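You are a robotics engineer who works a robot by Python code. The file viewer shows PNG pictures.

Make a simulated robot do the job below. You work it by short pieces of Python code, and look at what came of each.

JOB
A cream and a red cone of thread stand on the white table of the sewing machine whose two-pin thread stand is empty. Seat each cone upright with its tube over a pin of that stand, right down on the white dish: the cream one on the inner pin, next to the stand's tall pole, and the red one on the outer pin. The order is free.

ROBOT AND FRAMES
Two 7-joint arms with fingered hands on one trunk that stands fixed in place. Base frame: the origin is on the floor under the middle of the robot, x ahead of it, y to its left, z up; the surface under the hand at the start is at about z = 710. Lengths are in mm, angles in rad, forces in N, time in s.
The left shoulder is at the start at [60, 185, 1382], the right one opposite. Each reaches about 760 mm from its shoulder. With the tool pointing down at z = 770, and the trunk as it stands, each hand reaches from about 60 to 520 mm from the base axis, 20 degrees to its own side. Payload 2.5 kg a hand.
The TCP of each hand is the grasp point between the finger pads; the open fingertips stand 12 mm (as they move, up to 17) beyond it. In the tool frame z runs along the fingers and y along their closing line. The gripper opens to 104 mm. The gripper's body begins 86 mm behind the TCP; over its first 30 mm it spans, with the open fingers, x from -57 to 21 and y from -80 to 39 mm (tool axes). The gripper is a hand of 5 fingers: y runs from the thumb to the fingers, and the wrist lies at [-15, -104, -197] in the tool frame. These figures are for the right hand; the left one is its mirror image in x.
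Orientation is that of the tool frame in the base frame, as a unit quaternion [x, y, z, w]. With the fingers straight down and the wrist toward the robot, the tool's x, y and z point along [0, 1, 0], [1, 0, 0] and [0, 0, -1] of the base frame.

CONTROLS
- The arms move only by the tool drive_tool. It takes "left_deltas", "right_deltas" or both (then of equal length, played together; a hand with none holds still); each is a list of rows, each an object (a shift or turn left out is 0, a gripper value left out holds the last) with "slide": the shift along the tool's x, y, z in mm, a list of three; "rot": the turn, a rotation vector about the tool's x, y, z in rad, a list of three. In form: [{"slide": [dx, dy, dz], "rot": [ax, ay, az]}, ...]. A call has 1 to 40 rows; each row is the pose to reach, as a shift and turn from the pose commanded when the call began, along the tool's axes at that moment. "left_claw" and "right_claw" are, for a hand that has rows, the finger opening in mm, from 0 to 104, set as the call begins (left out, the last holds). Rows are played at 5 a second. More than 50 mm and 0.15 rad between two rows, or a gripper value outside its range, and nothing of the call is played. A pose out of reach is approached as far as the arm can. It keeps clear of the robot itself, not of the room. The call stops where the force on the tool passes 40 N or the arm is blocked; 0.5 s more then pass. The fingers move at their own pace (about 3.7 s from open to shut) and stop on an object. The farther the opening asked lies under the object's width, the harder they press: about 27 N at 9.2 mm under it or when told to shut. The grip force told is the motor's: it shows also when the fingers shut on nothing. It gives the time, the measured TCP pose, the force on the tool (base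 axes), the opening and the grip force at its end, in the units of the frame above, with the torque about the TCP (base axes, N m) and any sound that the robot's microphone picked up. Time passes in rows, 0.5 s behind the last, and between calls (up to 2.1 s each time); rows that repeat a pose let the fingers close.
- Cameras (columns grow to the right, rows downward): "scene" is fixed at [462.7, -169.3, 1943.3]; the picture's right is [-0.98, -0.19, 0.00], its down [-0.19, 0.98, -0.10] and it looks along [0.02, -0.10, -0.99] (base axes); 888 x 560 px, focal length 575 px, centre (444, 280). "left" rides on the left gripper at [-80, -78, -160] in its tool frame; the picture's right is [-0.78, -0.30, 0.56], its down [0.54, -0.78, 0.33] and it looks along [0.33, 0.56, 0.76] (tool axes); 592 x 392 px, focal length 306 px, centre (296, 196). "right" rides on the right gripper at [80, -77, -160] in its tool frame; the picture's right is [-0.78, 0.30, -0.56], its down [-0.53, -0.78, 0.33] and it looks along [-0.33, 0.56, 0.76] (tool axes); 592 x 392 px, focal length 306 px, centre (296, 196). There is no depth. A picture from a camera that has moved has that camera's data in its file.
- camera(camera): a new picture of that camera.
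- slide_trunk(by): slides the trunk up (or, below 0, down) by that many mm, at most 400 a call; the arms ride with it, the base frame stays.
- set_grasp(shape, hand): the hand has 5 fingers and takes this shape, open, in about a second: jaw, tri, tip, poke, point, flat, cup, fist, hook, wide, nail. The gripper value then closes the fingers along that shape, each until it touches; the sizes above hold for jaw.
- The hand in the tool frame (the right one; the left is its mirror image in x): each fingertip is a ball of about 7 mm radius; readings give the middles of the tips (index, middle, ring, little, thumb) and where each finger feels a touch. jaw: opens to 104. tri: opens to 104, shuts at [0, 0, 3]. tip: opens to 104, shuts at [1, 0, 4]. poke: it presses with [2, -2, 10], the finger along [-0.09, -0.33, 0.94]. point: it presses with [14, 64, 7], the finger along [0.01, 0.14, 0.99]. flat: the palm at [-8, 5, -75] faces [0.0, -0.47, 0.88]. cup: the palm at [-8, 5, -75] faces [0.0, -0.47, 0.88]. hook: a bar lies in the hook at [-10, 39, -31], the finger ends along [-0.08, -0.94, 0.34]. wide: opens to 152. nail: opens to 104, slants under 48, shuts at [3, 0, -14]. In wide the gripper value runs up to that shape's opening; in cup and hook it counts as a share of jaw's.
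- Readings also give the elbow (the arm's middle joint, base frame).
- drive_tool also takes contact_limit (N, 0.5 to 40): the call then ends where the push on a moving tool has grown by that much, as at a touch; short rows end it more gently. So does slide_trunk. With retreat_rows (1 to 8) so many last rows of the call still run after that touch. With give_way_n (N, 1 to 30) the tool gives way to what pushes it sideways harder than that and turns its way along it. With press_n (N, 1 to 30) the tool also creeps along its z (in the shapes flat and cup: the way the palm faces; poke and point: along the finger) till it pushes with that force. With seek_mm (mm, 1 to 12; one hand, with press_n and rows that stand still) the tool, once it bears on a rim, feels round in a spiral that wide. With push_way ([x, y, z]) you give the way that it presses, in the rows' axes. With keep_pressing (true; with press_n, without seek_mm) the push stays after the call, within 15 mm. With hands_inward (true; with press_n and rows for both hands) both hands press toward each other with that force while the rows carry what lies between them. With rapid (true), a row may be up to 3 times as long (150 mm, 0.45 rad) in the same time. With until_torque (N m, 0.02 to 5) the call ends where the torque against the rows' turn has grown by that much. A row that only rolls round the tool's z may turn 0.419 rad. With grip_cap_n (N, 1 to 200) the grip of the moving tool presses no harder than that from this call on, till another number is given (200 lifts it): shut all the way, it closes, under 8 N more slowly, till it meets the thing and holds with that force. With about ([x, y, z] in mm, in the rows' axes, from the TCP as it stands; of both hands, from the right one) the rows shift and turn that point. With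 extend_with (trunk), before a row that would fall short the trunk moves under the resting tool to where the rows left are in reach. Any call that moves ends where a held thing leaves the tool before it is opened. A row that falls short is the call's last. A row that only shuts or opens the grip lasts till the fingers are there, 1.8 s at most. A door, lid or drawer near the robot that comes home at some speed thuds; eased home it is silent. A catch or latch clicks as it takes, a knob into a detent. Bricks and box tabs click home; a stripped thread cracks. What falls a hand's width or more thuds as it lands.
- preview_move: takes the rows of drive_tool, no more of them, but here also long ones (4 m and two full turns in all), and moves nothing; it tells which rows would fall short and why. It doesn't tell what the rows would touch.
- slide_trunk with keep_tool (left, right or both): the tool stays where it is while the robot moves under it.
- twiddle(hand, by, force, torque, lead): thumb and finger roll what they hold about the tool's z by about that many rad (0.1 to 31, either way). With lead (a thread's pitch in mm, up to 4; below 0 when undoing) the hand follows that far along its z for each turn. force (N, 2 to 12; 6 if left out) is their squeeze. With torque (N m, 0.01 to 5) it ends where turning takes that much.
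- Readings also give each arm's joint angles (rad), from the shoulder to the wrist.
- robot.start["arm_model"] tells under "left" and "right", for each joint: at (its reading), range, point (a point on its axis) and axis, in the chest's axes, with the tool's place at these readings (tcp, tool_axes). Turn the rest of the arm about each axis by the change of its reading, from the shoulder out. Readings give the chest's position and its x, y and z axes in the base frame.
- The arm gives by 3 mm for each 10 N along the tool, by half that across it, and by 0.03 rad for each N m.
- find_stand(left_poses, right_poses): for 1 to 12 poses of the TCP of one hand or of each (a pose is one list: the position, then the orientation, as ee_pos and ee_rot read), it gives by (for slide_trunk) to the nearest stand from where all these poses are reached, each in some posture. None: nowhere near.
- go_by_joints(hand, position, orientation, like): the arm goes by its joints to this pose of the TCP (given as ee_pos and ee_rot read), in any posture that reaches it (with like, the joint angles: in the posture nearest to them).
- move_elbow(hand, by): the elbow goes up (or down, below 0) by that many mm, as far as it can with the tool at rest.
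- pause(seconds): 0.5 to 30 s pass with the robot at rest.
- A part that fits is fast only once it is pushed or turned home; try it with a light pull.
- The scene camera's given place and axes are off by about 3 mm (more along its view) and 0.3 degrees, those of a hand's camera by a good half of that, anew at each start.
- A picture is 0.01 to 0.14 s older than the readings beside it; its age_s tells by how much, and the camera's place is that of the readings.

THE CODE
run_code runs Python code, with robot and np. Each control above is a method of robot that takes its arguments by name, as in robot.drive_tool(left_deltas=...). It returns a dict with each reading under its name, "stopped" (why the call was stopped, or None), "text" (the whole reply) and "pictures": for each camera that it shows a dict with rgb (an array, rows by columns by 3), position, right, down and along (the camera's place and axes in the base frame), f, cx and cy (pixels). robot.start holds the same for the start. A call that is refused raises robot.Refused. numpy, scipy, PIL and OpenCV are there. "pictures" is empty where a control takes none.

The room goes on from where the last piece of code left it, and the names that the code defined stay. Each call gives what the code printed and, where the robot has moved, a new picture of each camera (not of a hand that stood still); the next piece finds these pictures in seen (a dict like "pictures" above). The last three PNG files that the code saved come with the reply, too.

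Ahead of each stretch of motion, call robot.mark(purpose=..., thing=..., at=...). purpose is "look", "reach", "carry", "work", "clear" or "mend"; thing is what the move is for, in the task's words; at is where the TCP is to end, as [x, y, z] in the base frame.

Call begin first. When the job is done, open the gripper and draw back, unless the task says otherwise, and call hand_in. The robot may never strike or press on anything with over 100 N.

Request:
begin()

```text
The code runs in /workdir/runs/start0.
time_s: 0.0
left_ee_pos: [514.1, -37.8, 1326.9]
left_ee_rot: [0.706, 0.708, -0.001, 0.0]
left_contact_force: [0.0, -0.6, -0.1]
left_torque: [0.0, -0.01, -0.01]
left_grip_width: 103.7
left_grasp_force: 0.1
left_shape: jaw
left_fingertips: [[-6.0, 58.3, 2.8], [10.7, 59.7, 4.2], [27.4, 59.8, 0.0], [42.4, 56.5, -19.0], [0.3, -58.8, 1.9]]
left_joint angles: [1.482, 0.012, -0.892, 1.401, 0.668, -1.918, 0.951]
left_elbow: [330.6, 171.3, 1374.5]
right_ee_pos: [309.6, -450.7, 1246.4]
right_ee_rot: [0.706, 0.708, 0.0, 0.0]
right_contact_force: [-0.2, 0.0, 0.4]
right_torque: [-0.04, 0.0, 0.01]
right_grip_width: 103.7
right_grasp_force: 0.1
right_shape: jaw
right_fingertips: [[6.0, 58.1, 2.6], [-10.1, 58.7, 4.1], [-28.1, 59.4, 0.5], [-42.9, 56.9, -19.4], [-0.2, -59.1, 2.0]]
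right_joint angles: [-0.241, 0.988, 1.073, 1.988, 1.281, -1.799, -0.105]
right_elbow: [36.4, -419.9, 1249.4]
trunk travel left (down, up): [-777.0, 163.0]
chest position: [1.1, 0.4, 1382.5]
chest axes: [[1.0, 0.0004, 0.0], [-0.0004, 1.0, 0.0], [0.0, 0.0, 1.0]]
at 0 s; pictures: scene, right, left
```

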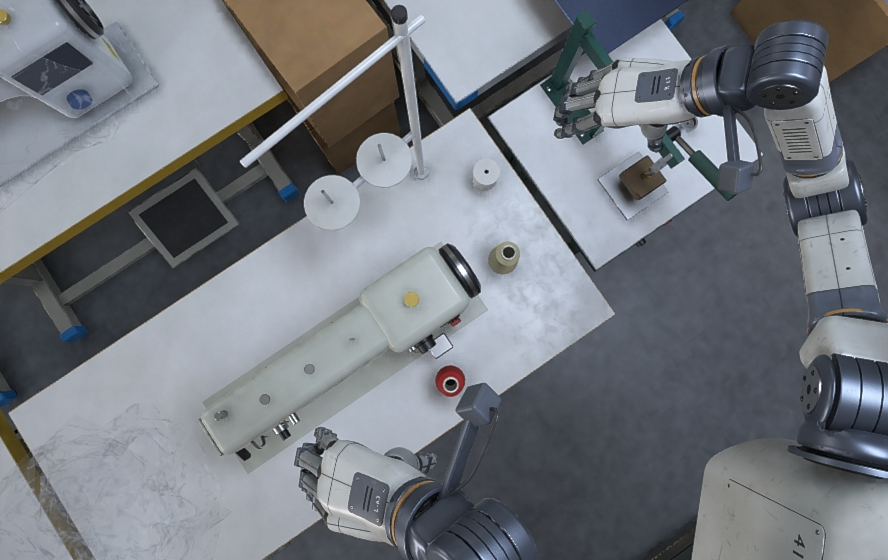

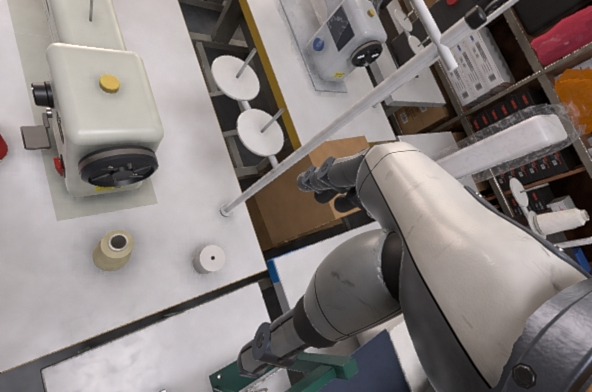

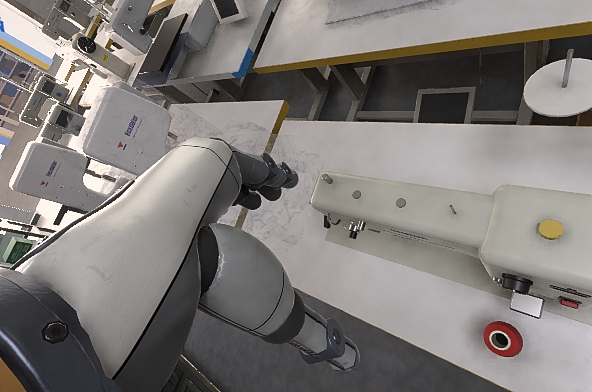

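```python
from PIL import Image
import json
S=robot.start
print(S.keys())
for k,v in S['pictures'].items():
    print(k,{a:b for a,b in v.items() if a!='rgb'})
print(json.dumps(S['arm_model']))
def crop(p,box,sc,name):
    im=Image.fromarray(p['rgb']).crop(box)
    im=im.resize((im.width*sc,im.height*sc),Image.BICUBIC); im.save(name)
P=S['pictures']
crop(P['scene'],(280,100,560,300),4,'a.png')
crop(P['right'],(60,20,330,290),4,'b.png')
crop(P['scene'],(400,220,560,420),5,'c.png')
```

```text
dict_keys(['stopped', 'text', 'time_s', 'left_ee_pos', 'left_ee_rot', 'left_contact_force', 'left_torque', 'left_grip_width', 'left_grasp_force', 'left_shape', 'left_fingertips', 'left_joint angles', 'left_elbow', 'right_ee_pos', 'right_ee_rot', 'right_contact_force', 'right_torque', 'right_grip_width', 'right_grasp_force', 'right_shape', 'right_fingertips', 'right_joint angles', 'right_elbow', 'trunk travel left (down, up)', 'chest position', 'chest axes', 'pictures', 'arm_model'])
scene {'position': array([ 462.7, -169.3, 1943.3]), 'right': array([-0.9821, -0.1882,  0.    ]), 'down': array([-0.1872,  0.9771, -0.1013]), 'along': array([ 0.0191, -0.0995, -0.9949]), 'f': 575.0, 'cx': 444.0, 'cy': 280.0, 'age_s': 0.092}
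right {'position': array([ 232.8, -369.9, 1405.1]), 'right': array([ 0.2973, -0.7766,  0.5554]), 'down': array([-0.7763, -0.5353, -0.333 ]), 'along': array([ 0.5559, -0.3321, -0.762 ]), 'f': 305.9, 'cx': 296.0, 'cy': 196.0, 'age_s': 0.09}
left {'position': array([ 435.5, -117.9, 1484.7]), 'right': array([-0.2971, -0.776 , -0.5564]), 'down': array([-0.7765,  0.5354, -0.3323]), 'along': array([ 0.5557,  0.3334, -0.7616]), 'f': 305.9, 'cx': 296.0, 'cy': 196.0, 'age_s': 0.101}
{"left": {"at": [1.48248, 0.01292, -0.89256, 1.40132, 0.66916, -1.91777, 0.95086], "range": [[-1.15192, 2.96706], [-0.40143, 2.56563], [-2.56563, 2.56563], [0.03491, 2.51327], [-2.86234, 2.86234], [-2.00713, 2.00713], [-3.00197, 3.00197]], "point": [[60.0, 126.2, 0.0], [60.0, 185.0, 0.0], [140.7, 186.0, -7.1], [330.2, 172.9, -11.3], [369.0, 112.1, 34.8], [410.1, -23.2, 140.9], [443.1, -23.2, 97.0]], "axis": [[0.0, -1.0, 0.0], [0.0882, 0.0, 0.9961], [-0.996, -0.0129, 0.0882], [-0.0606, -0.6274, -0.7764], [-0.2324, 0.7653, -0.6003], [-0.6497, -0.5814, -0.4897], [-0.6017, -0.0005, 0.7987]], "slides": [false, false, false, false, false, false, false], "tcp": [514.5, -38.1, -56.4], "tool_axes": [[-0.0008, 1.0, 0.0], [1.0, 0.0008, -0.0002], [-0.0002, 0.0, -1.0]]}, "right": {"at": [-0.24138, 0.98855, 1.07373, 1.98863, 1.2809, -1.79996, -0.10559], "range": [[-1.15192, 2.96706], [-0.40143, 2.56563], [-2.56563, 2.56563], [0.03491, 2.51327], [-2.86234, 2.86234], [-2.00713, 2.00713], [-3.00197, 3.00197]], "point": [[60.0, -126.2, 0.0], [60.0, -185.0, 0.0], [49.3, -252.7, -43.2], [37.3, -420.2, -132.2], [93.0, -448.0, -73.5], [205.7, -466.1, 61.5], [238.7, -466.1, 17.6]], "axis": [[0.0, -1.0, 0.0], [-0.971, 0.0, 0.2391], [-0.1315, -0.8353, -0.5339], [-0.7582, -0.2622, 0.5969], [0.637, -0.1029, 0.764], [-0.0837, -0.9944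, -0.0641], [0.6016, 0.0009, -0.7988]], "slides": [false, false, false, false, false, false, false], "tcp": [310.0, -450.9, -135.7], "tool_axes": [[-0.0005, 1.0, 0.0008], [1.0, 0.0005, -0.0003], [-0.0003, 0.0008, -1.0]]}}
at 0 s; pictures: a.png, b.png, c.png
```

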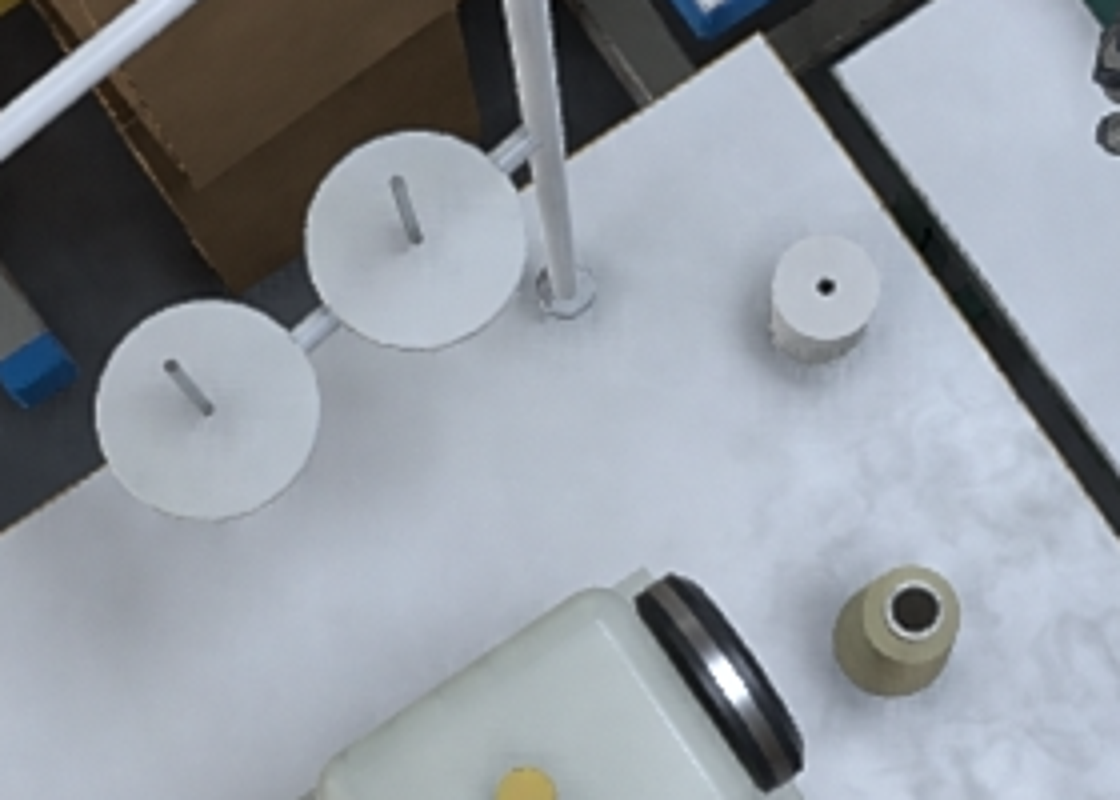

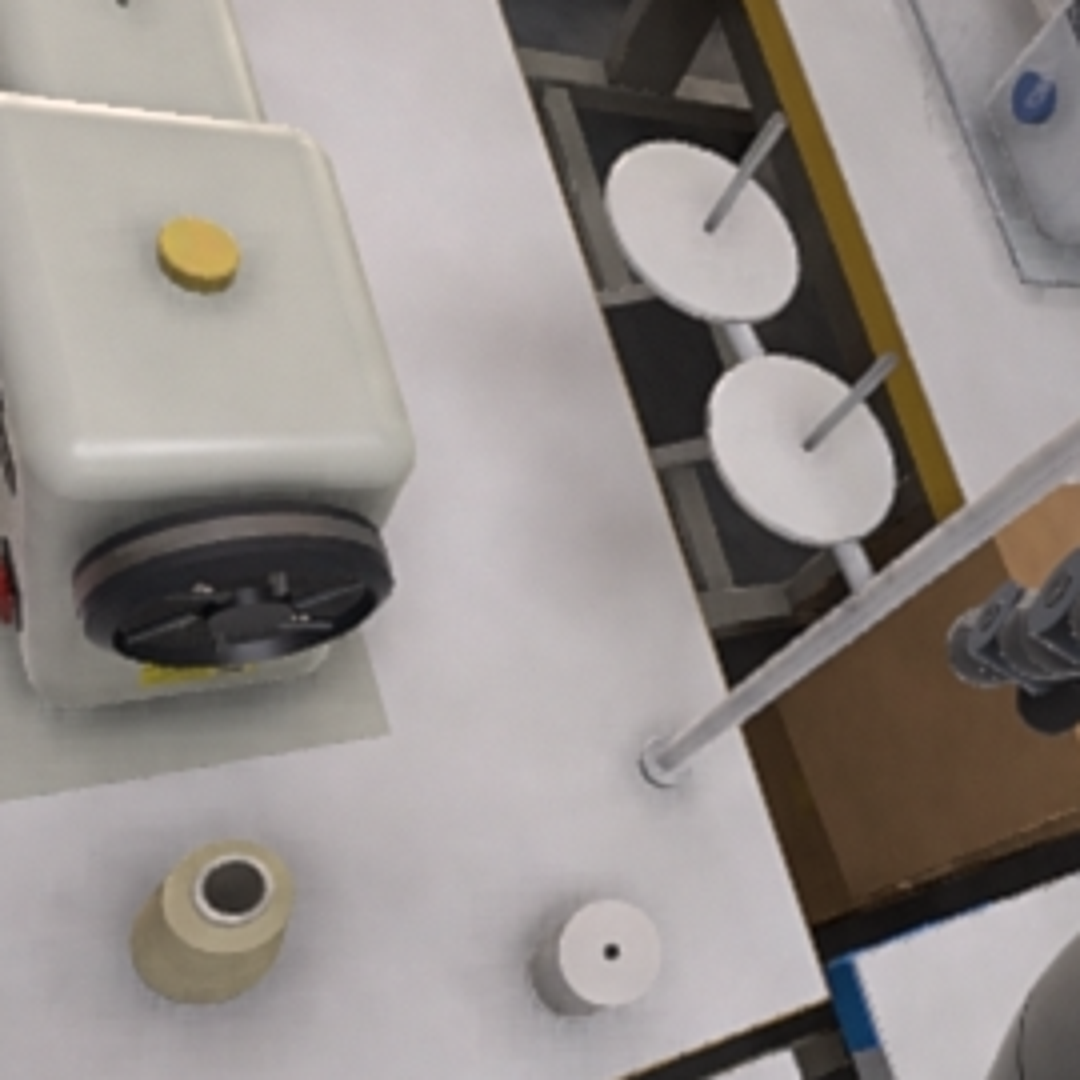

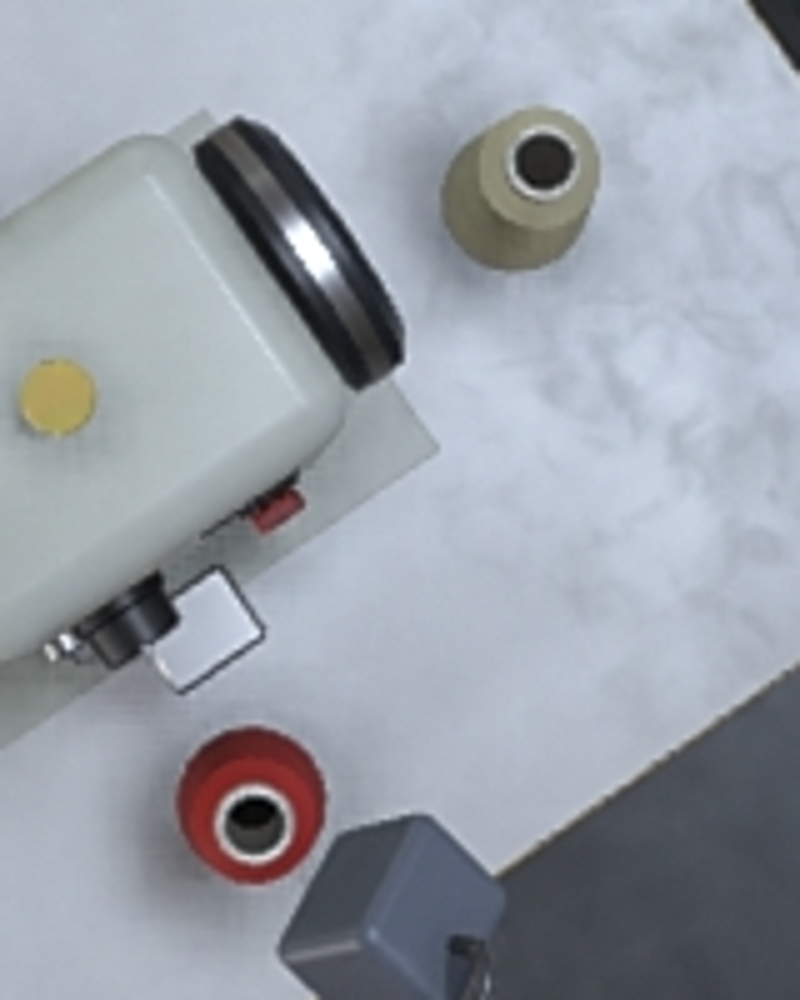

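```python
def ray(p,u,v):
    d=p['along']+p['right']*(u-p['cx'])/p['f']+p['down']*(v-p['cy'])/p['f']
    return np.array(p['position'],float),d/np.linalg.norm(d)
def tri(*obs):
    A=np.zeros((3,3));b=np.zeros(3);rs=[]
    for p,u,v in obs:
        o,d=ray(p,u,v);M=np.eye(3)-np.outer(d,d);A+=M;b+=M@o;rs.append((o,M))
    x=np.linalg.solve(A,b)
    return x.round(1),[round(float(np.linalg.norm(M@(x-o))),1) for o,M in rs]
def onz(p,u,v,z):
    o,d=ray(p,u,v);return o+d*(z-o[2])/d[2]
def proj(p,X):
    d=np.asarray(X,float)-p['position'];z=d@p['along']
    return np.stack([p['cx']+p['f']*(d@p['right'])/z,p['cy']+p['f']*(d@p['down'])/z],-1)
sc,rc,lc=P['scene'],P['right'],P['left']
A=lambda x,y:(sc,280+x/4,100+y/4)
B=lambda x,y:(rc,60+x/4,20+y/4)
C=lambda x,y:(sc,400+x/5,220+y/5)
print('inner base',tri(A(416,240),B(810,445)))
print('inner top',tri(A(397,180),B(890,359)))
print('outer base',tri(A(209,411),B(710,228)))
print('outer top',tri(A(170,365),B(780,118)))
print('cream top',tri(A(914,608),B(233,887)))
print('white top',tri(A(826,287),B(612,951)))
print('pole base',tri(A(566,293),B(662,763)))
print('yellow',tri(C(58,396),B(199,250),(lc,551,228)))
print('red top',tri(C(254,823),(lc,500,340)))
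crop(lc,(440,20,592,392),3,'a.png')
crop(lc,(470,300,540,370),12,'b.png')
crop(rc,(330,0,592,160),4,'c.png')
```

```text
inner base (array([ 621. , -447.4,  981.4]), [2.2, 2.2])
inner top (array([ 621.3, -447.9, 1053.2]), [3.3, 3.3])
outer base (array([ 692.4, -357.6,  982.3]), [1.9, 1.9])
outer top (array([ 693.7, -357.7, 1054.8]), [2.7, 2.7])
cream top (array([ 368.9, -353.8,  836.7]), [4.1, 4.1])
white top (array([ 440. , -522.4,  771.1]), [4.0, 4.0])
pole base (array([ 578.3, -510.5,  711.9]), [3.8, 3.8])
yellow (array([ 527.4, -222. ,  973.6]), [2.4, 2.7, 0.3])
red top (array([430.8, -77.9, 725.2]), [0.0, 0.0])
at 0 s; pictures: a.png, b.png, c.png
```

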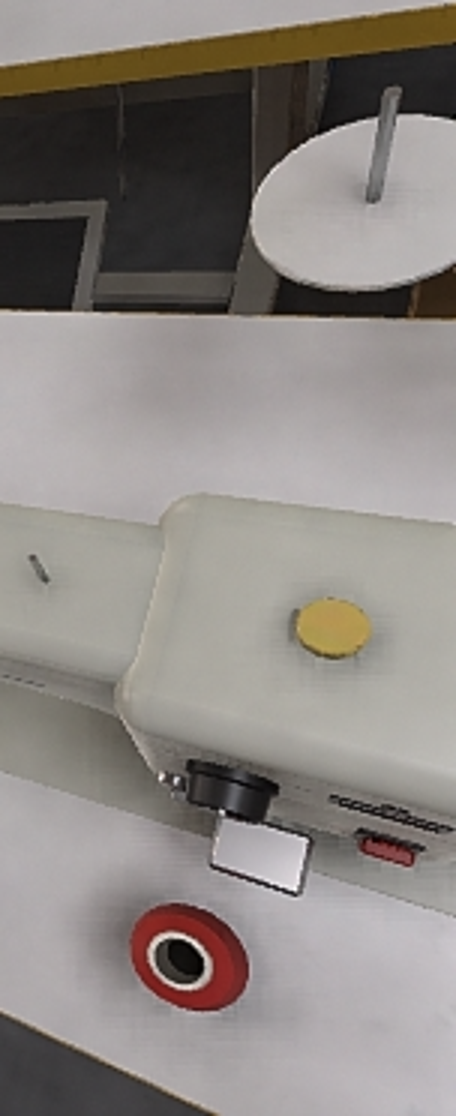

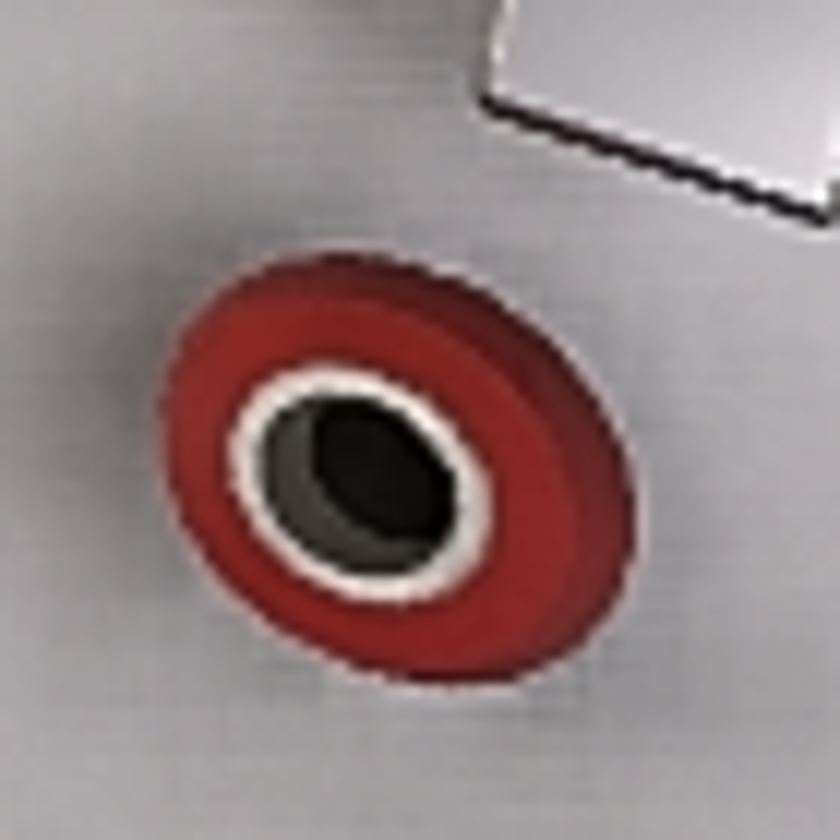

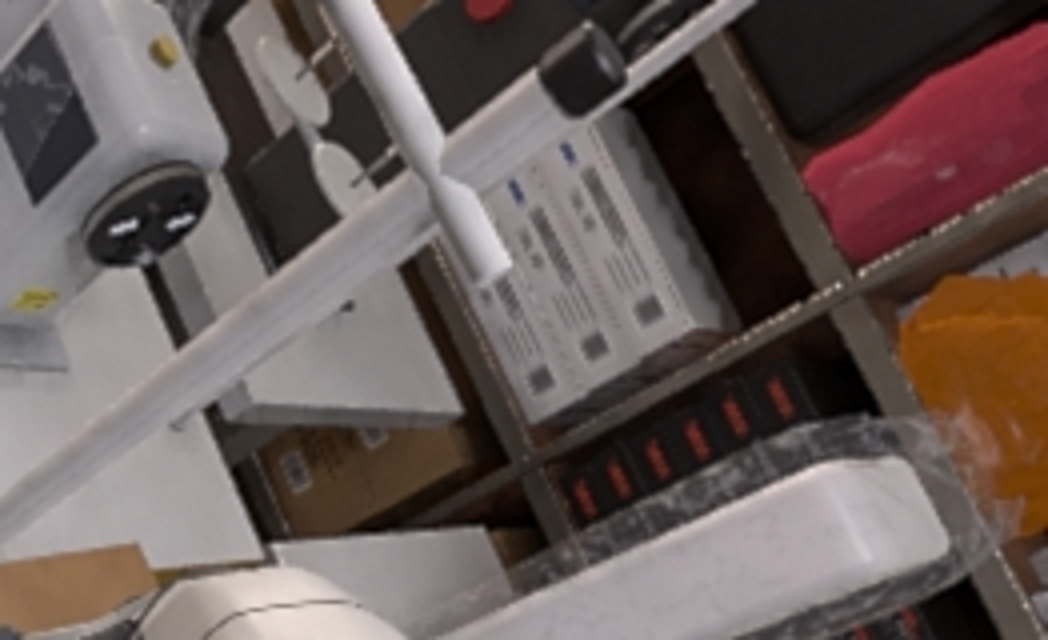

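```python
print('bar end',tri((sc,423,19),(rc,330+492/4,272/4)))
print('cap',tri((sc,400,12),(rc,330+603/4,52/4)))
zb=tri((sc,423,19),(rc,330+492/4,272/4))[0][2]
print('bar far end',onz(sc,243,164,zb))
print('outer base',tri(A(209,411),B(710,228),(lc,440+373/3,20+199/3)))
print('outer top',tri(A(170,365),B(780,118),(lc,440+393/3,20+91/3)))
print('outer base',tri(B(710,228),(lc,440+373/3,20+199/3)))
print('outer top',tri(B(780,118),(lc,440+393/3,20+91/3)))
print('red top', onz(*C(254,823),835), onz(lc,470+360/12,300+484/12,835))
print('red base', onz(*C(251,800),712),np.linalg.norm(onz(*C(177,800),712)-onz(*C(326,800),712)))
print('cream base', onz(*C(517,195),712),np.linalg.norm(onz(*C(442,195),712)-onz(*C(592,195),712)))
print('cream thread top d',np.linalg.norm(onz(*C(480,167),825)-onz(*C(600,167),825)))
print('tube od',np.linalg.norm(onz(*C(506,162),835)-onz(*C(580,162),835)),'id',np.linalg.norm(onz(*C(514,162),835)-onz(*C(573,162),835)))
print('dish d',np.linalg.norm(onz(*A(306,240),982)-onz(*A(527,240),982)))
print('wheel',tri(C(310,250),B(235,520)))
for n,(u,v,z) in dict(wheel1=(443,246,900),wheel2=(478,294,900),body1=(429,247,965),body2=(469,302,965),body3=(397,353,965),body4=(359,297,965),head1=(202,405,950),head2=(227,451,950),tab1=(614,314,710),tab2=(470,109,710),tab3=(500,394,710)).items():
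    print(n,onz(sc,u,v,z).round())
print('lever',tri(C(265,633),(rc,23,149),(lc,440+303/3,20+895/3)),tri(C(182,692),(rc,20.5,127),(lc,440+209/3,20+865/3)))
crop(sc,(500,0,888,330),3,'a.png')
crop(rc,(0,60,200,392),3,'b.png')
crop(rc,(150,130,592,392),3,'c.png')
```

```text
bar end (array([ 558. , -531.1, 1299.5]), [1.8, 1.8])
cap (array([ 578.6, -510.6, 1340.5]), [2.2, 2.2])
bar far end [ 727.08307343 -321.80343604 1299.5       ]
outer base (array([ 691.5, -357.6,  982.4]), [2.2, 1.8, 1.1])
outer top (array([ 692.5, -358. , 1055.7]), [2.7, 2.9, 1.2])
outer base (array([ 688.8, -356. ,  984.9]), [0.3, 0.3])
outer top (array([ 688.8, -356. , 1058.5]), [1.1, 1.1])
red top [433.64139439 -86.15345902 835.        ] [431.06160806 -83.37736071 835.        ]
red base [433.45804332 -86.11887734 712.        ] 63.022656022853226
cream base [ 368.88877357 -361.38281901  712.        ] 64.81010700571294
cream thread top d 47.136751981321254
tube od 28.812862718916428 id 22.97241757319012
dish d 94.85467315191764
wheel (array([ 452.1, -287.3,  957. ]), [4.2, 4.2])
wheel1 [ 496. -335.  900.]
wheel2 [ 417. -260.  900.]
body1 [ 518. -318.  965.]
body2 [ 433. -238.  965.]
body3 [ 536. -131.  965.]
body4 [ 618. -211.  965.]
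head1 [845.  18. 950.]
head2 [786.  85. 950.]
tab1 [ 115. -289.  710.]
tab2 [ 502. -679.  710.]
tab3 [325. -77. 710.]
lever (array([ 439. , -154.4,  809. ]), [4.5, 5.1, 0.8]) (array([ 468.7, -125.4,  805.4]), [3.4, 2.8, 1.2])
at 0 s; pictures: a.png, b.png, c.png
```

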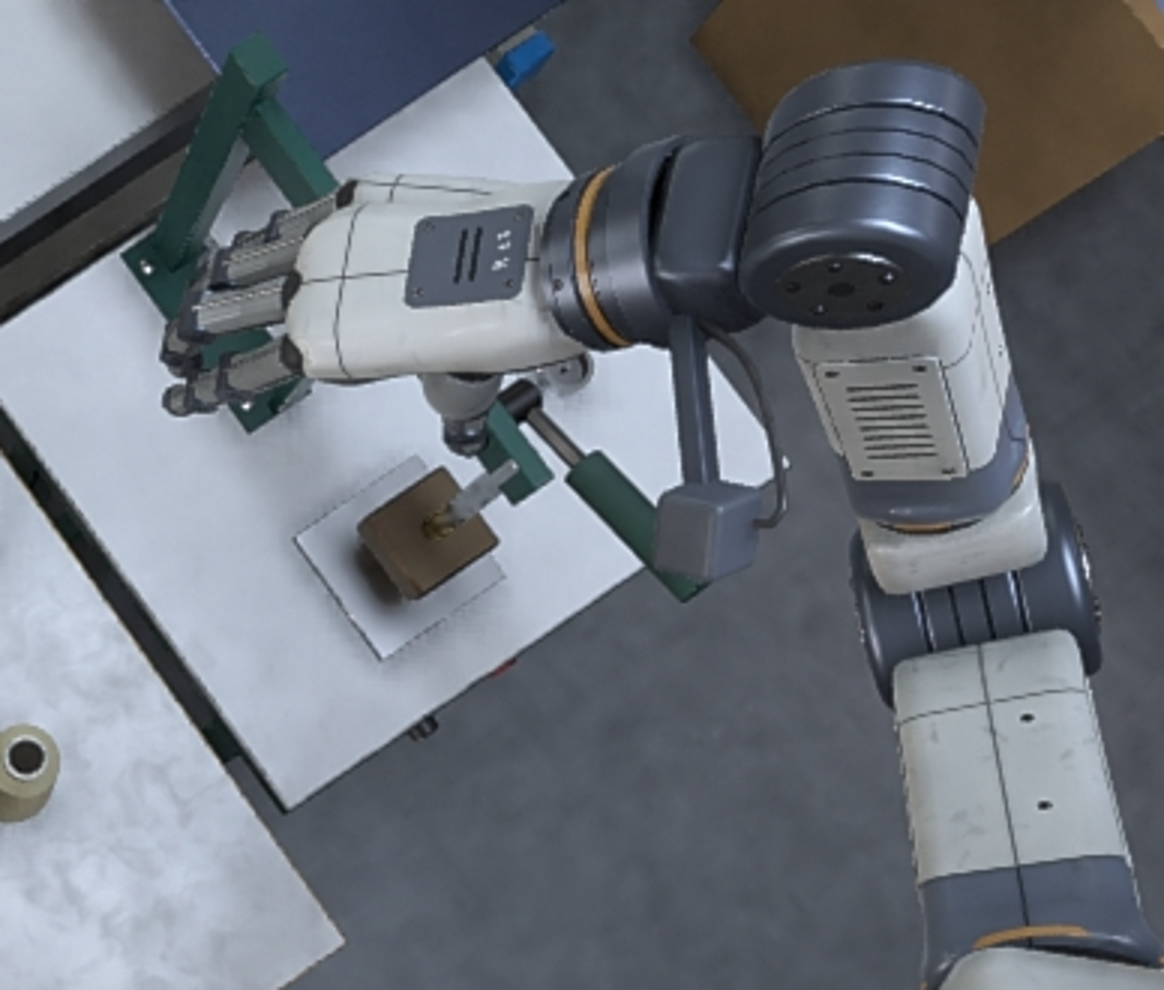

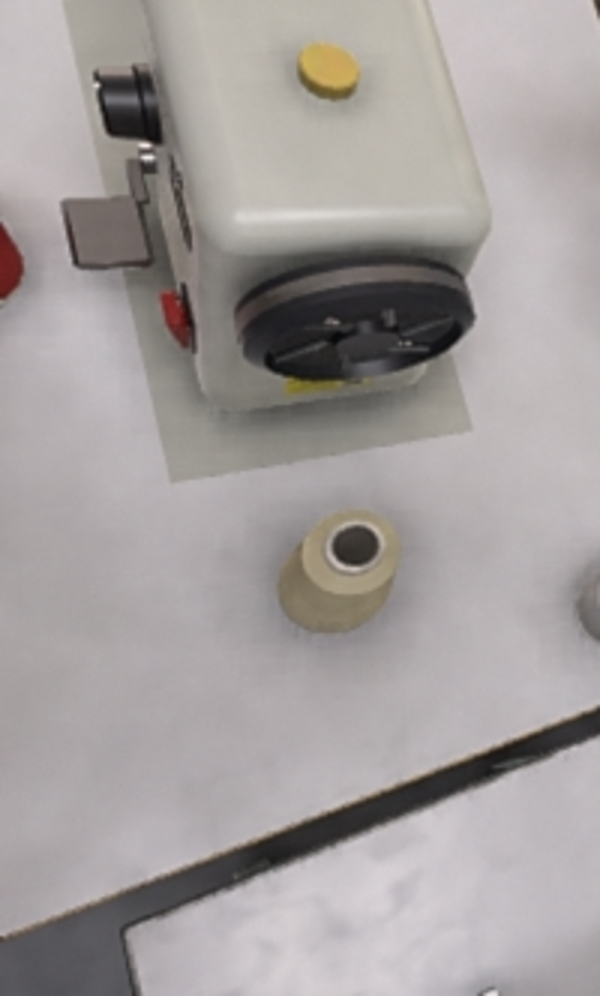

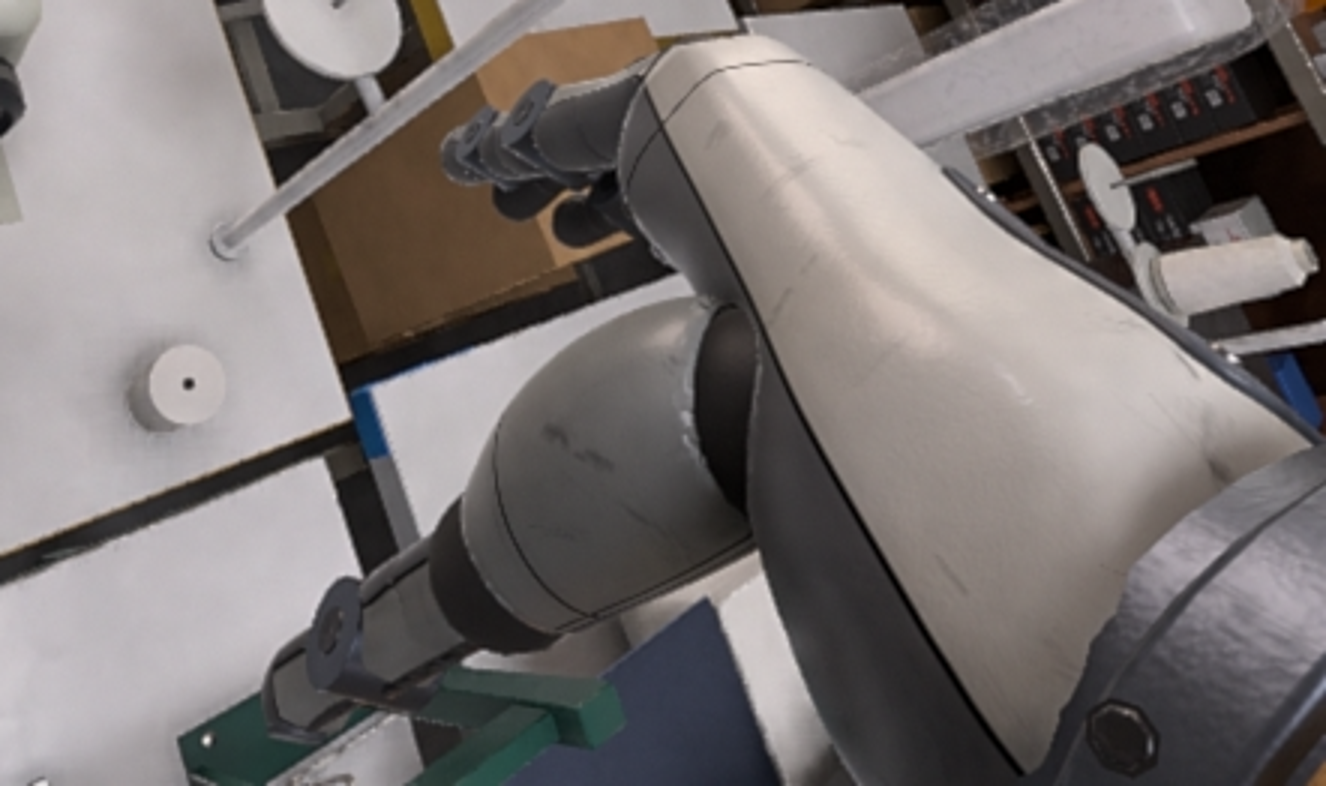

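```python
from scipy.spatial.transform import Rotation as Rot, Slerp
from scipy.optimize import least_squares
AM=S['arm_model']
def fk(q,hand='right'):
    m=AM[hand];R=np.eye(3);t=np.zeros(3);pts=[]
    for i in range(7):
        p=np.array(m['point'][i]);a=np.array(m['axis'][i]);a=a/np.linalg.norm(a)
        pts.append(R@p+t)
        Ri=Rot.from_rotvec(a*(q[i]-m['at'][i])).as_matrix()
        t=R@(p-Ri@p)+t;R=R@Ri
    return R@np.array(m['tcp'])+t,R@np.array(m['tool_axes']).T,np.array(pts)
def ori(psi,th):
    psi,th=np.radians([psi,th])
    z=np.array([np.cos(psi)*np.cos(th),np.sin(psi)*np.cos(th),-np.sin(th)])
    y=np.array([np.sin(psi),-np.cos(psi),0]);return np.stack([np.cross(y,z),y,z],1)
rng=np.array(AM['right']['range'])
def ik(p,R,cz,q0,w=0.02):
    c=np.array([1,0.4,cz])
    def f(q):
        t,Rr,_=fk(q);return np.r_[(t+c-p)/100,Rot.from_matrix(Rr@R.T).as_rotvec()*2,w*(q-q0)]
    r=least_squares(f,np.clip(q0,rng[:,0]+.02,rng[:,1]-.02),bounds=(rng[:,0]+.01,rng[:,1]-.01))
    t,Rr,pts=fk(r.x);return r.x,np.linalg.norm(t+c-p),pts+c
np.set_printoptions(precision=2,suppress=True,linewidth=160)
q0=np.array(S['right_joint angles'])
# hand geometry from own camera
R0=Rot.from_quat(S['right_ee_rot']).as_matrix();p0=np.array(S['right_ee_pos'])
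def ontoolx(u,v,x):
    o,d=ray(rc,150+u/3,130+v/3);o=R0.T@(o-p0);d=R0.T@d;return o+d*(x-o[0])/d[0]
for n,a in dict(tip=(462,157,6),dip=(480,135,15),pip=(528,112,18),mcp=(650,100,14),ttip=(295,700,0),tip_=(335,630,10),tm=(480,570,0)).items(): print(n,ontoolx(*a))
def pose(p,psi,th): return list(map(float,p))+list(map(float,Rot.from_matrix(ori(psi,th)).as_quat()))
for th in (20,30,40):
    T=dict(red0=([432,-84,797],0),red15=([432,-84,797],-15),out=([691,-357,1070],-5),outhi=([691,-357,1160],-5),cream=([368,-357,797],-10),inn=([620,-446,1070],-42),innhi=([620,-446,1160],-42))
    for n,(p,psi) in T.items():
        q,e,pts=ik(np.array(p,float),ori(psi,th),1230,np.array([0.6,0.6,0,1.2,0,-.8,0]))
        r=robot.find_stand(right_poses=[pose(p,psi,th)])
        print(th,n,q,round(e,1),'elb',pts[3].round(),'wr',pts[5].round(),'|',r['text'][:150].replace('\n',' '))
```

```text
tip [ 6.   59.16  7.74]
dip [ 15.    46.84 -17.06]
pip [ 18.    38.41 -40.3 ]
mcp [ 14.    27.14 -70.86]
ttip [  0.   -63.15   6.94]
tip_ [ 10.   -54.34 -18.61]
tm [  0.   -41.53 -38.07]
20 red0 [-0.16 -0.22 -0.47  1.34 -1.57 -1.13  2.99] 11.0 elb [  37. -116.  969.] wr [247.  12. 882.] | by: None
20 red15 [-0.06 -0.36 -0.42  1.21 -1.57 -1.35  2.99] 18.8 elb [ 65. -83. 979.] wr [276.  47. 897.] | by: -600.0
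20 out [ 0.78  0.    0.21  1.16 -0.91 -0.84  2.09] 0.1 elb [ 264. -189. 1051.] wr [ 510. -236. 1123.] | by: -200.0
20 outhi [ 0.93 -0.01  0.21  1.25 -0.82 -1.    1.87] 0.0 elb [ 289. -187. 1084.] wr [ 510. -236. 1213.] | by: -100.0
20 cream [-0.25 -0.39  0.61  1.56  0.77  0.27  0.49] 0.0 elb [ 13. -92. 980.] wr [ 199. -221.  850.] | by: -200.0
20 inn [ 0.96  0.2  -0.19  0.82 -0.99 -1.47  2.7 ] 0.1 elb [ 289. -235. 1093.] wr [ 548. -241. 1123.] | by: -200.0
20 innhi [ 1.08  0.2  -0.15  0.94 -1.01 -1.54  2.47] 0.1 elb [ 304. -235. 1122.] wr [ 548. -241. 1213.] | by: -100.0
30 red0 [-0.01 -0.08 -0.73  1.29 -1.26 -1.39  2.98] 0.1 elb [  73. -150.  962.] wr [254.  20. 883.] | by: -400.0
30 red15 [-0.   -0.39 -0.4   1.12 -1.53 -1.39  2.99] 5.7 elb [ 79. -74. 983.] wr [287.  56. 896.] | by: -500.0
30 out [ 0.87  0.03  0.16  1.12 -0.79 -1.02  1.92] 0.0 elb [ 279. -197. 1070.] wr [ 522. -238. 1156.] | by: -200.0
30 outhi [ 1.04  0.04  0.14  1.16 -0.74 -1.19  1.77] 0.0 elb [ 303. -199. 1110.] wr [ 523. -237. 1246.] | by: -100.0
30 cream [-0.27 -0.39  0.55  1.7  -1.34 -0.3   2.51] 0.2 elb [  9. -91. 981.] wr [ 211. -224.  883.] | by: -100.0
30 inn [ 1.04  0.19 -0.14  0.77 -0.91 -1.52  2.52] 0.1 elb [ 300. -234. 1113.] wr [ 557. -249. 1156.] | by: -200.0
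30 innhi [ 1.19  0.2  -0.13  0.84 -0.92 -1.61  2.33] 0.1 elb [ 315. -235. 1150.] wr [ 557. -249. 1246.] | by: -100.0
40 red0 [-0.04 -0.15 -0.62  1.39 -1.19 -1.37  2.7 ] 0.0 elb [  67. -133.  964.] wr [271.  20. 912.] | by: -300.0
40 red15 [ 0.12 -0.27 -0.61  1.14 -1.16 -1.6   2.9 ] 0.1 elb [ 108. -102.  977.] wr [304.  58. 912.] | by: -500.0
40 out [ 0.99  0.08  0.09  1.   -0.71 -1.19  1.82] 0.0 elb [ 296. -207. 1098.] wr [ 540. -239. 1185.] | by: -200.0
40 outhi [ 1.17  0.09  0.07  1.   -0.67 -1.34  1.71] 0.0 elb [ 316. -211. 1144.] wr [ 540. -239. 1275.] | by: -100.0
40 cream [-0.25 -0.39  0.53  1.8  -0.91 -0.49  1.95] 0.1 elb [ 16. -91. 980.] wr [ 228. -226.  912.] | by: -100.0
40 inn [ 1.18  0.2  -0.15  0.62 -0.79 -1.57  2.41] 0.1 elb [ 314. -236. 1147.] wr [ 570. -261. 1185.] | by: None
40 innhi [ 1.36  0.21 -0.17  0.62 -0.8  -1.66  2.26] 0.1 elb [ 324. -237. 1193.] wr [ 570. -261. 1275.] | by: None
at 0 s; pictures: scene
```

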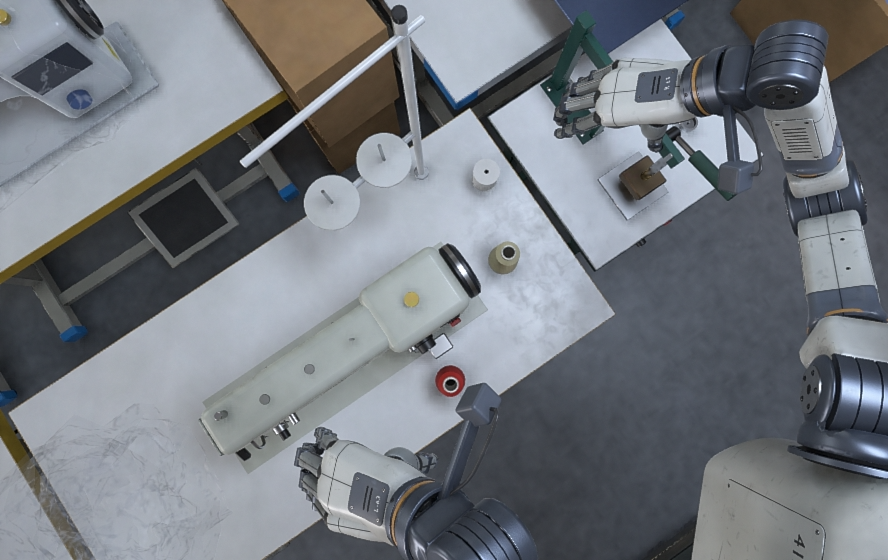

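```python
def fs(*ps):
    r=robot.find_stand(right_poses=list(ps));return r.get('by')
for th in (30,35,40,45,50,55):
    print(th,'red',[(psi,fs(pose([432,-84,803],psi,th))) for psi in (-5,0,5,10,20,30)])
    print(th,'  out',[(psi,fs(pose([691,-357,1075],psi,th),pose([691,-357,1165],psi,th))) for psi in (-10,0,10,20)])
for th in (20,25,30,35):
    print(th,'cream',[(psi,fs(pose([368,-357,800],psi,th))) for psi in (-30,-20,-10,0,10)])
    print(th,'  inn',[(psi,fs(pose([620,-446,1072],psi,th),pose([620,-446,1162],psi,th))) for psi in (-40,-30,-20,-10)])
print(robot.find_stand(right_poses=[pose([432,-84,803],10,45)]))
```

```text
30 red [(-5, -600.0), (0, -400.0), (5, -300.0), (10, -300.0), (20, -200.0), (30, -200.0)]
30   out [(-10, -200.0), (0, -200.0), (10, -200.0), (20, -200.0)]
35 red [(-5, -300.0), (0, -300.0), (5, -300.0), (10, -300.0), (20, -200.0), (30, -200.0)]
35   out [(-10, -100.0), (0, -100.0), (10, -100.0), (20, -100.0)]
40 red [(-5, -300.0), (0, -300.0), (5, -300.0), (10, -300.0), (20, -200.0), (30, -100.0)]
40   out [(-10, -100.0), (0, -100.0), (10, -100.0), (20, -100.0)]
45 red [(-5, -500.0), (0, -200.0), (5, -200.0), (10, -200.0), (20, -100.0), (30, -100.0)]
45   out [(-10, None), (0, -100.0), (10, -100.0), (20, -100.0)]
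50 red [(-5, -200.0), (0, -200.0), (5, -200.0), (10, -200.0), (20, -100.0), (30, -100.0)]
50   out [(-10, None), (0, -100.0), (10, -100.0), (20, -100.0)]
55 red [(-5, -200.0), (0, -200.0), (5, -200.0), (10, -200.0), (20, -100.0), (30, -100.0)]
55   out [(-10, None), (0, None), (10, -100.0), (20, -100.0)]
20 cream [(-30, -200.0), (-20, -200.0), (-10, -200.0), (0, -200.0), (10, -200.0)]
20   inn [(-40, -200.0), (-30, -200.0), (-20, -200.0), (-10, -200.0)]
25 cream [(-30, -200.0), (-20, -200.0), (-10, -200.0), (0, -200.0), (10, -200.0)]
25   inn [(-40, -200.0), (-30, -200.0), (-20, -200.0), (-10, -200.0)]
30 cream [(-30, -200.0), (-20, -200.0), (-10, -100.0), (0, -100.0), (10, -100.0)]
30   inn [(-40, -200.0), (-30, -200.0), (-20, -200.0), (-10, -200.0)]
35 cream [(-30, -200.0), (-20, -100.0), (-10, -100.0), (0, -100.0), (10, -100.0)]
35   inn [(-40, None), (-30, -100.0), (-20, -200.0), (-10, -200.0)]
{'stopped': None, 'text': 'by: -200.0', 'by': -200.0, 'pictures': {}}
at 0 s; pictures: scene
```

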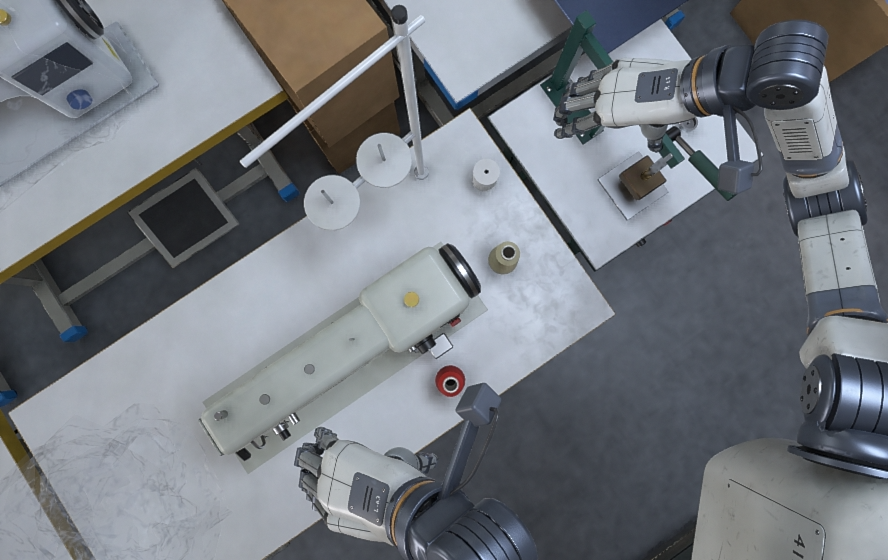

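```python
from scipy.interpolate import CubicSpline, PchipInterpolator
from scipy.spatial.transform import RotationSpline
last=dict(S)
def cur(h='right'): return np.array(last[h+'_ee_pos'],float),Rot.from_quat(last[h+'_ee_rot']).as_matrix()
def path(wps,step=40,astep=0.12,n=None,ease=True):
    Ps=np.array([w[0] for w in wps],float);Rs=Rot.from_matrix([w[1] for w in wps])
    d=np.maximum(np.linalg.norm(np.diff(Ps,axis=0),axis=1)/step,(Rs[1:]*Rs[:-1].inv()).magnitude()/astep)
    s=np.r_[0,np.cumsum(d)]
    if n is None: n=max(2,int(np.ceil(s[-1]+(2 if ease else 0))))
    v=np.ones(n)
    if ease and n>=5: v[[0,-1]]=.35;v[[1,-2]]=.7
    u=np.clip(np.cumsum(v)/v.sum()*s[-1],0,s[-1])
    return list(zip(PchipInterpolator(s,Ps)(u),Slerp(s,Rs)(u).as_matrix()))
def rows(pl,p,R): return [dict(slide=(R.T@(a-p)).tolist(),rot=Rot.from_matrix(R.T@b).as_rotvec().tolist()) for a,b in pl]
print('green',tri((sc,585,18),(rc,351,367)))
p,R=cur()
for dz in (200,250,300):
  for th,psi in ((35,5),(40,0),(40,5),(45,0),(45,5)):
    Z=np.array([0,0,dz]);G=ori(psi,th);g=np.array([433,-84,803])
    pl=path([(p,R),(np.array([300,-260,940])+Z,ori(45,62)),(g-G[:,2]*90+Z,G),(g+Z,G)])
    lp,lR=cur('left');ll=path([(lp,lR),(lp+[-70,190,0],lR)],n=len(pl))
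    r=robot.preview_move(right_deltas=rows(pl,p,R),left_deltas=rows(ll,lp,lR))
    print(dz,th,psi,len(pl),r['text'])
```

```text
9 (row 6: joint 4 at its end (1 is at the shoulder); short by 16.0 mm and 0.07 rad; another posture of the arm reaches the last pose; with extend_with the robot looks for a place from which the rows are in reach)
left fingertips at the last pose, as now bent (base frame): [[503.0, 146.0, 1323.0], [504.0, 163.0, 1322.0], [505.0, 180.0, 1326.0], [502.0, 195.0, 1345.0], [386.0, 152.0, 1324.0]]
right fingertips at the last pose, as now bent (base frame): [[440.0, -142.0, 1006.0], [429.0, -143.0, 993.0], [414.0, -143.0, 984.0], [390.0, -141.0, 986.0], [436.0, -25.0, 1002.0]]
200 45 5 19 right hand would fall short: row 6, 7, 8, 9, 10, 11, 12, 13, 14, 15, 16, 17, 18, 19 (row 6: joint 4 at its end (1 is at the shoulder); short by 9.0 mm and 0.035 rad; another posture of the arm reaches the last pose; with extend_with the robot looks for a place from which the rows are in reach)
left fingertips at the last pose, as now bent (base frame): [[503.0, 146.0, 1323.0], [504.0, 163.0, 1322.0], [505.0, 180.0, 1326.0], [502.0, 195.0, 1345.0], [386.0, 152.0, 1324.0]]
right fingertips at the last pose, as now bent (base frame): [[445.0, -142.0, 1006.0], [434.0, -144.0, 993.0], [419.0, -145.0, 984.0], [395.0, -145.0, 986.0], [431.0, -25.0, 1002.0]]
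250 35 5 19 right hand would fall short: row 6, 7, 8, 9, 10, 11, 12, 13, 14, 15, 16, 17, 18, 19 (row 6: joint 4 at its end (1 is at the shoulder); short by 16.0 mm and 0.07 rad; another posture of the arm reaches the last pose; with extend_with the robot looks for a place from which the rows are in reach)
left fingertips at the last pose, as now bent (base frame): [[503.0, 146.0, 1323.0], [504.0, 163.0, 1322.0], [505.0, 180.0, 1326.0], [502.0, 195.0, 1345.0], [386.0, 152.0, 1324.0]]
right fingertips at the last pose, as now bent (base frame): [[445.0, -142.0, 1057.0], [436.0, -143.0, 1042.0], [423.0, -145.0, 1030.0], [399.0, -145.0, 1029.0], [431.0, -25.0, 1052.0]]
250 40 0 20 right hand would fall short: row 6, 7, 8, 9, 10, 11, 12, 13, 14, 15, 16, 17, 18, 19, 20 (row 6: joint 4 at its end (1 is at the shoulder); short by 11.0 mm and 0.052 rad; another posture of the arm reaches the last pose; with extend_with the robot looks for a place from which the rows are in reach)
left fingertips at the last pose, as now bent (base frame): [[503.0, 146.0, 1323.0], [504.0, 163.0, 1322.0], [505.0, 180.0, 1326.0], [502.0, 195.0, 1345.0], [386.0, 152.0, 1324.0]]
right fingertips at the last pose, as now bent (base frame): [[440.0, -142.0, 1056.0], [430.0, -143.0, 1042.0], [416.0, -143.0, 1032.0], [392.0, -141.0, 1033.0], [436.0, -25.0, 1052.0]]
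250 40 5 19 right hand would fall short: row 6, 7, 8, 9, 10, 11, 12, 13, 14, 15, 16, 17, 18, 19 (row 6: joint 4 at its end (1 is at the shoulder); short by 12.0 mm and 0.052 rad; another posture of the arm reaches the last pose; with extend_with the robot looks for a place from which the rows are in reach)
left fingertips at the last pose, as now bent (base frame): [[503.0, 146.0, 1323.0], [504.0, 163.0, 1322.0], [505.0, 180.0, 1326.0], [502.0, 195.0, 1345.0], [386.0, 152.0, 1324.0]]
right fingertips at the last pose, as now bent (base frame): [[445.0, -142.0, 1056.0], [435.0, -144.0, 1042.0], [421.0, -145.0, 1032.0], [397.0, -145.0, 1033.0], [431.0, -25.0, 1052.0]]
250 45 0 19 right hand would fall short: row 6, 7, 8, 9, 10, 11, 12, 13, 14, 15, 16, 17, 18, 19 (row 6: joint 4 at its end (1 is at the shoulder); short by 16.0 mm and 0.07 rad; another posture of the arm reaches the last pose; with extend_with the robot looks for a place from which the rows are in reach)
left fingertips at the last pose, as now bent (base frame): [[503.0, 146.0, 1323.0], [504.0, 163.0, 1322.0], [505.0, 180.0, 1326.0], [502.0, 195.0, 1345.0], [386.0, 152.0, 1324.0]]
right fingertips at the last pose, as now bent (base frame): [[440.0, -142.0, 1056.0], [429.0, -143.0, 1043.0], [414.0, -143.0, 1034.0], [390.0, -141.0, 1036.0], [436.0, -25.0, 1052.0]]
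250 45 5 19 right hand would fall short: row 6, 7, 8, 9, 10, 11, 12, 13, 14, 15, 16, 17, 18, 19 (row 6: joint 4 at its end (1 is at the shoulder); short by 9.0 mm and 0.035 rad; another posture of the arm reaches the last pose; with extend_with the robot looks for a place from which the rows are in reach)
left fingertips at the last pose, as now bent (base frame): [[503.0, 146.0, 1323.0], [504.0, 163.0, 1322.0], [505.0, 180.0, 1326.0], [502.0, 195.0, 1345.0], [386.0, 152.0, 1324.0]]
right fingertips at the last pose, as now bent (base frame): [[445.0, -142.0, 1056.0], [434.0, -144.0, 1043.0], [419.0, -145.0, 1034.0], [395.0, -145.0, 1036.0], [431.0, -26.0, 1052.0]]
300 35 5 19 right hand would fall short: row 6, 7, 8, 9, 10, 11, 12, 13, 14, 15, 16, 17, 18, 19 (row 6: joint 4 at its end (1 is at the shoulder); short by 12.0 mm and 0.052 rad; another posture of the arm reaches the last pose; with extend_with the robot looks for a place from which the rows are in reach)
left fingertips at the last pose, as now bent (base frame): [[503.0, 146.0, 1323.0], [504.0, 163.0, 1322.0], [505.0, 180.0, 1326.0], [502.0, 195.0, 1345.0], [386.0, 152.0, 1324.0]]
right fingertips at the last pose, as now bent (base frame): [[445.0, -142.0, 1107.0], [436.0, -143.0, 1092.0], [423.0, -145.0, 1080.0], [399.0, -145.0, 1079.0], [431.0, -26.0, 1102.0]]
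300 40 0 20 right hand would fall short: row 6, 7, 8, 9, 10, 11, 12, 13, 14, 15, 16, 17, 18, 19, 20 (row 6: joint 4 at its end (1 is at the shoulder); short by 7.0 mm and 0.035 rad; another posture of the arm reaches the last pose; with extend_with the robot looks for a place from which the rows are in reach)
left fingertips at the last pose, as now bent (base frame): [[503.0, 146.0, 1323.0], [504.0, 163.0, 1322.0], [505.0, 180.0, 1326.0], [502.0, 195.0, 1345.0], [386.0, 152.0, 1324.0]]
right fingertips at the last pose, as now bent (base frame): [[440.0, -142.0, 1106.0], [430.0, -143.0, 1092.0], [416.0, -143.0, 1082.0], [392.0, -141.0, 1083.0], [436.0, -25.0, 1102.0]]
300 40 5 19 right hand would fall short: row 6, 7, 8, 9, 10, 11, 12, 13, 14, 15, 16, 17, 18, 19 (row 6: joint 4 at its end (1 is at the shoulder); short by 8.0 mm and 0.035 rad; another posture of the arm reaches the last pose; with extend_with the robot looks for a place from which the rows are in reach)
left fingertips at the last pose, as now bent (base frame): [[503.0, 146.0, 1323.0], [504.0, 163.0, 1322.0], [505.0, 180.0, 1326.0], [502.0, 195.0, 1345.0], [386.0, 152.0, 1324.0]]
right fingertips at the last pose, as now bent (base frame): [[445.0, -142.0, 1106.0], [435.0, -144.0, 1092.0], [421.0, -145.0, 1082.0], [397.0, -145.0, 1083.0], [431.0, -26.0, 1102.0]]
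300 45 0 19 right hand would fall short: row 6, 7, 8, 9, 10, 11, 12, 13, 14, 15, 16, 17, 18, 19 (row 6: joint 4 at its end (1 is at the shoulder); short by 12.0 mm and 0.052 rad; another posture of the arm reaches the last pose; with extend_with the robot looks for a place from which the rows are in reach)
left fingertips at the last pose, as now bent (base frame): [[503.0, 146.0, 1323.0], [504.0, 163.0, 1322.0], [505.0, 180.0, 1326.0], [502.0, 195.0, 1345.0], [386.0, 152.0, 1324.0]]
right fingertips at the last pose, as now bent (base frame): [[440.0, -142.0, 1106.0], [429.0, -143.0, 1093.0], [414.0, -143.0, 1084.0], [390.0, -141.0, 1086.0], [436.0, -25.0, 1102.0]]
300 45 5 19 right hand would fall short: row 6, 7, 8, 9, 10, 11, 12, 13, 14, 15, 16, 17, 18, 19 (row 6: joint 4 at its end (1 is at the shoulder); short by 5.0 mm and 0.017 rad; another posture of the arm reaches the last pose; with extend_with the robot looks for a place from which the rows are in reach)
left fingertips at the last pose, as now bent (base frame): [[503.0, 146.0, 1323.0], [504.0, 163.0, 1322.0], [505.0, 180.0, 1326.0], [502.0, 195.0, 1345.0], [386.0, 152.0, 1324.0]]
right fingertips at the last pose, as now bent (base frame): [[445.0, -142.0, 1106.0], [434.0, -144.0, 1093.0], [419.0, -145.0, 1084.0], [395.0, -145.0, 1086.0], [431.0, -26.0, 1102.0]]
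at 0 s; pictures: scene
```

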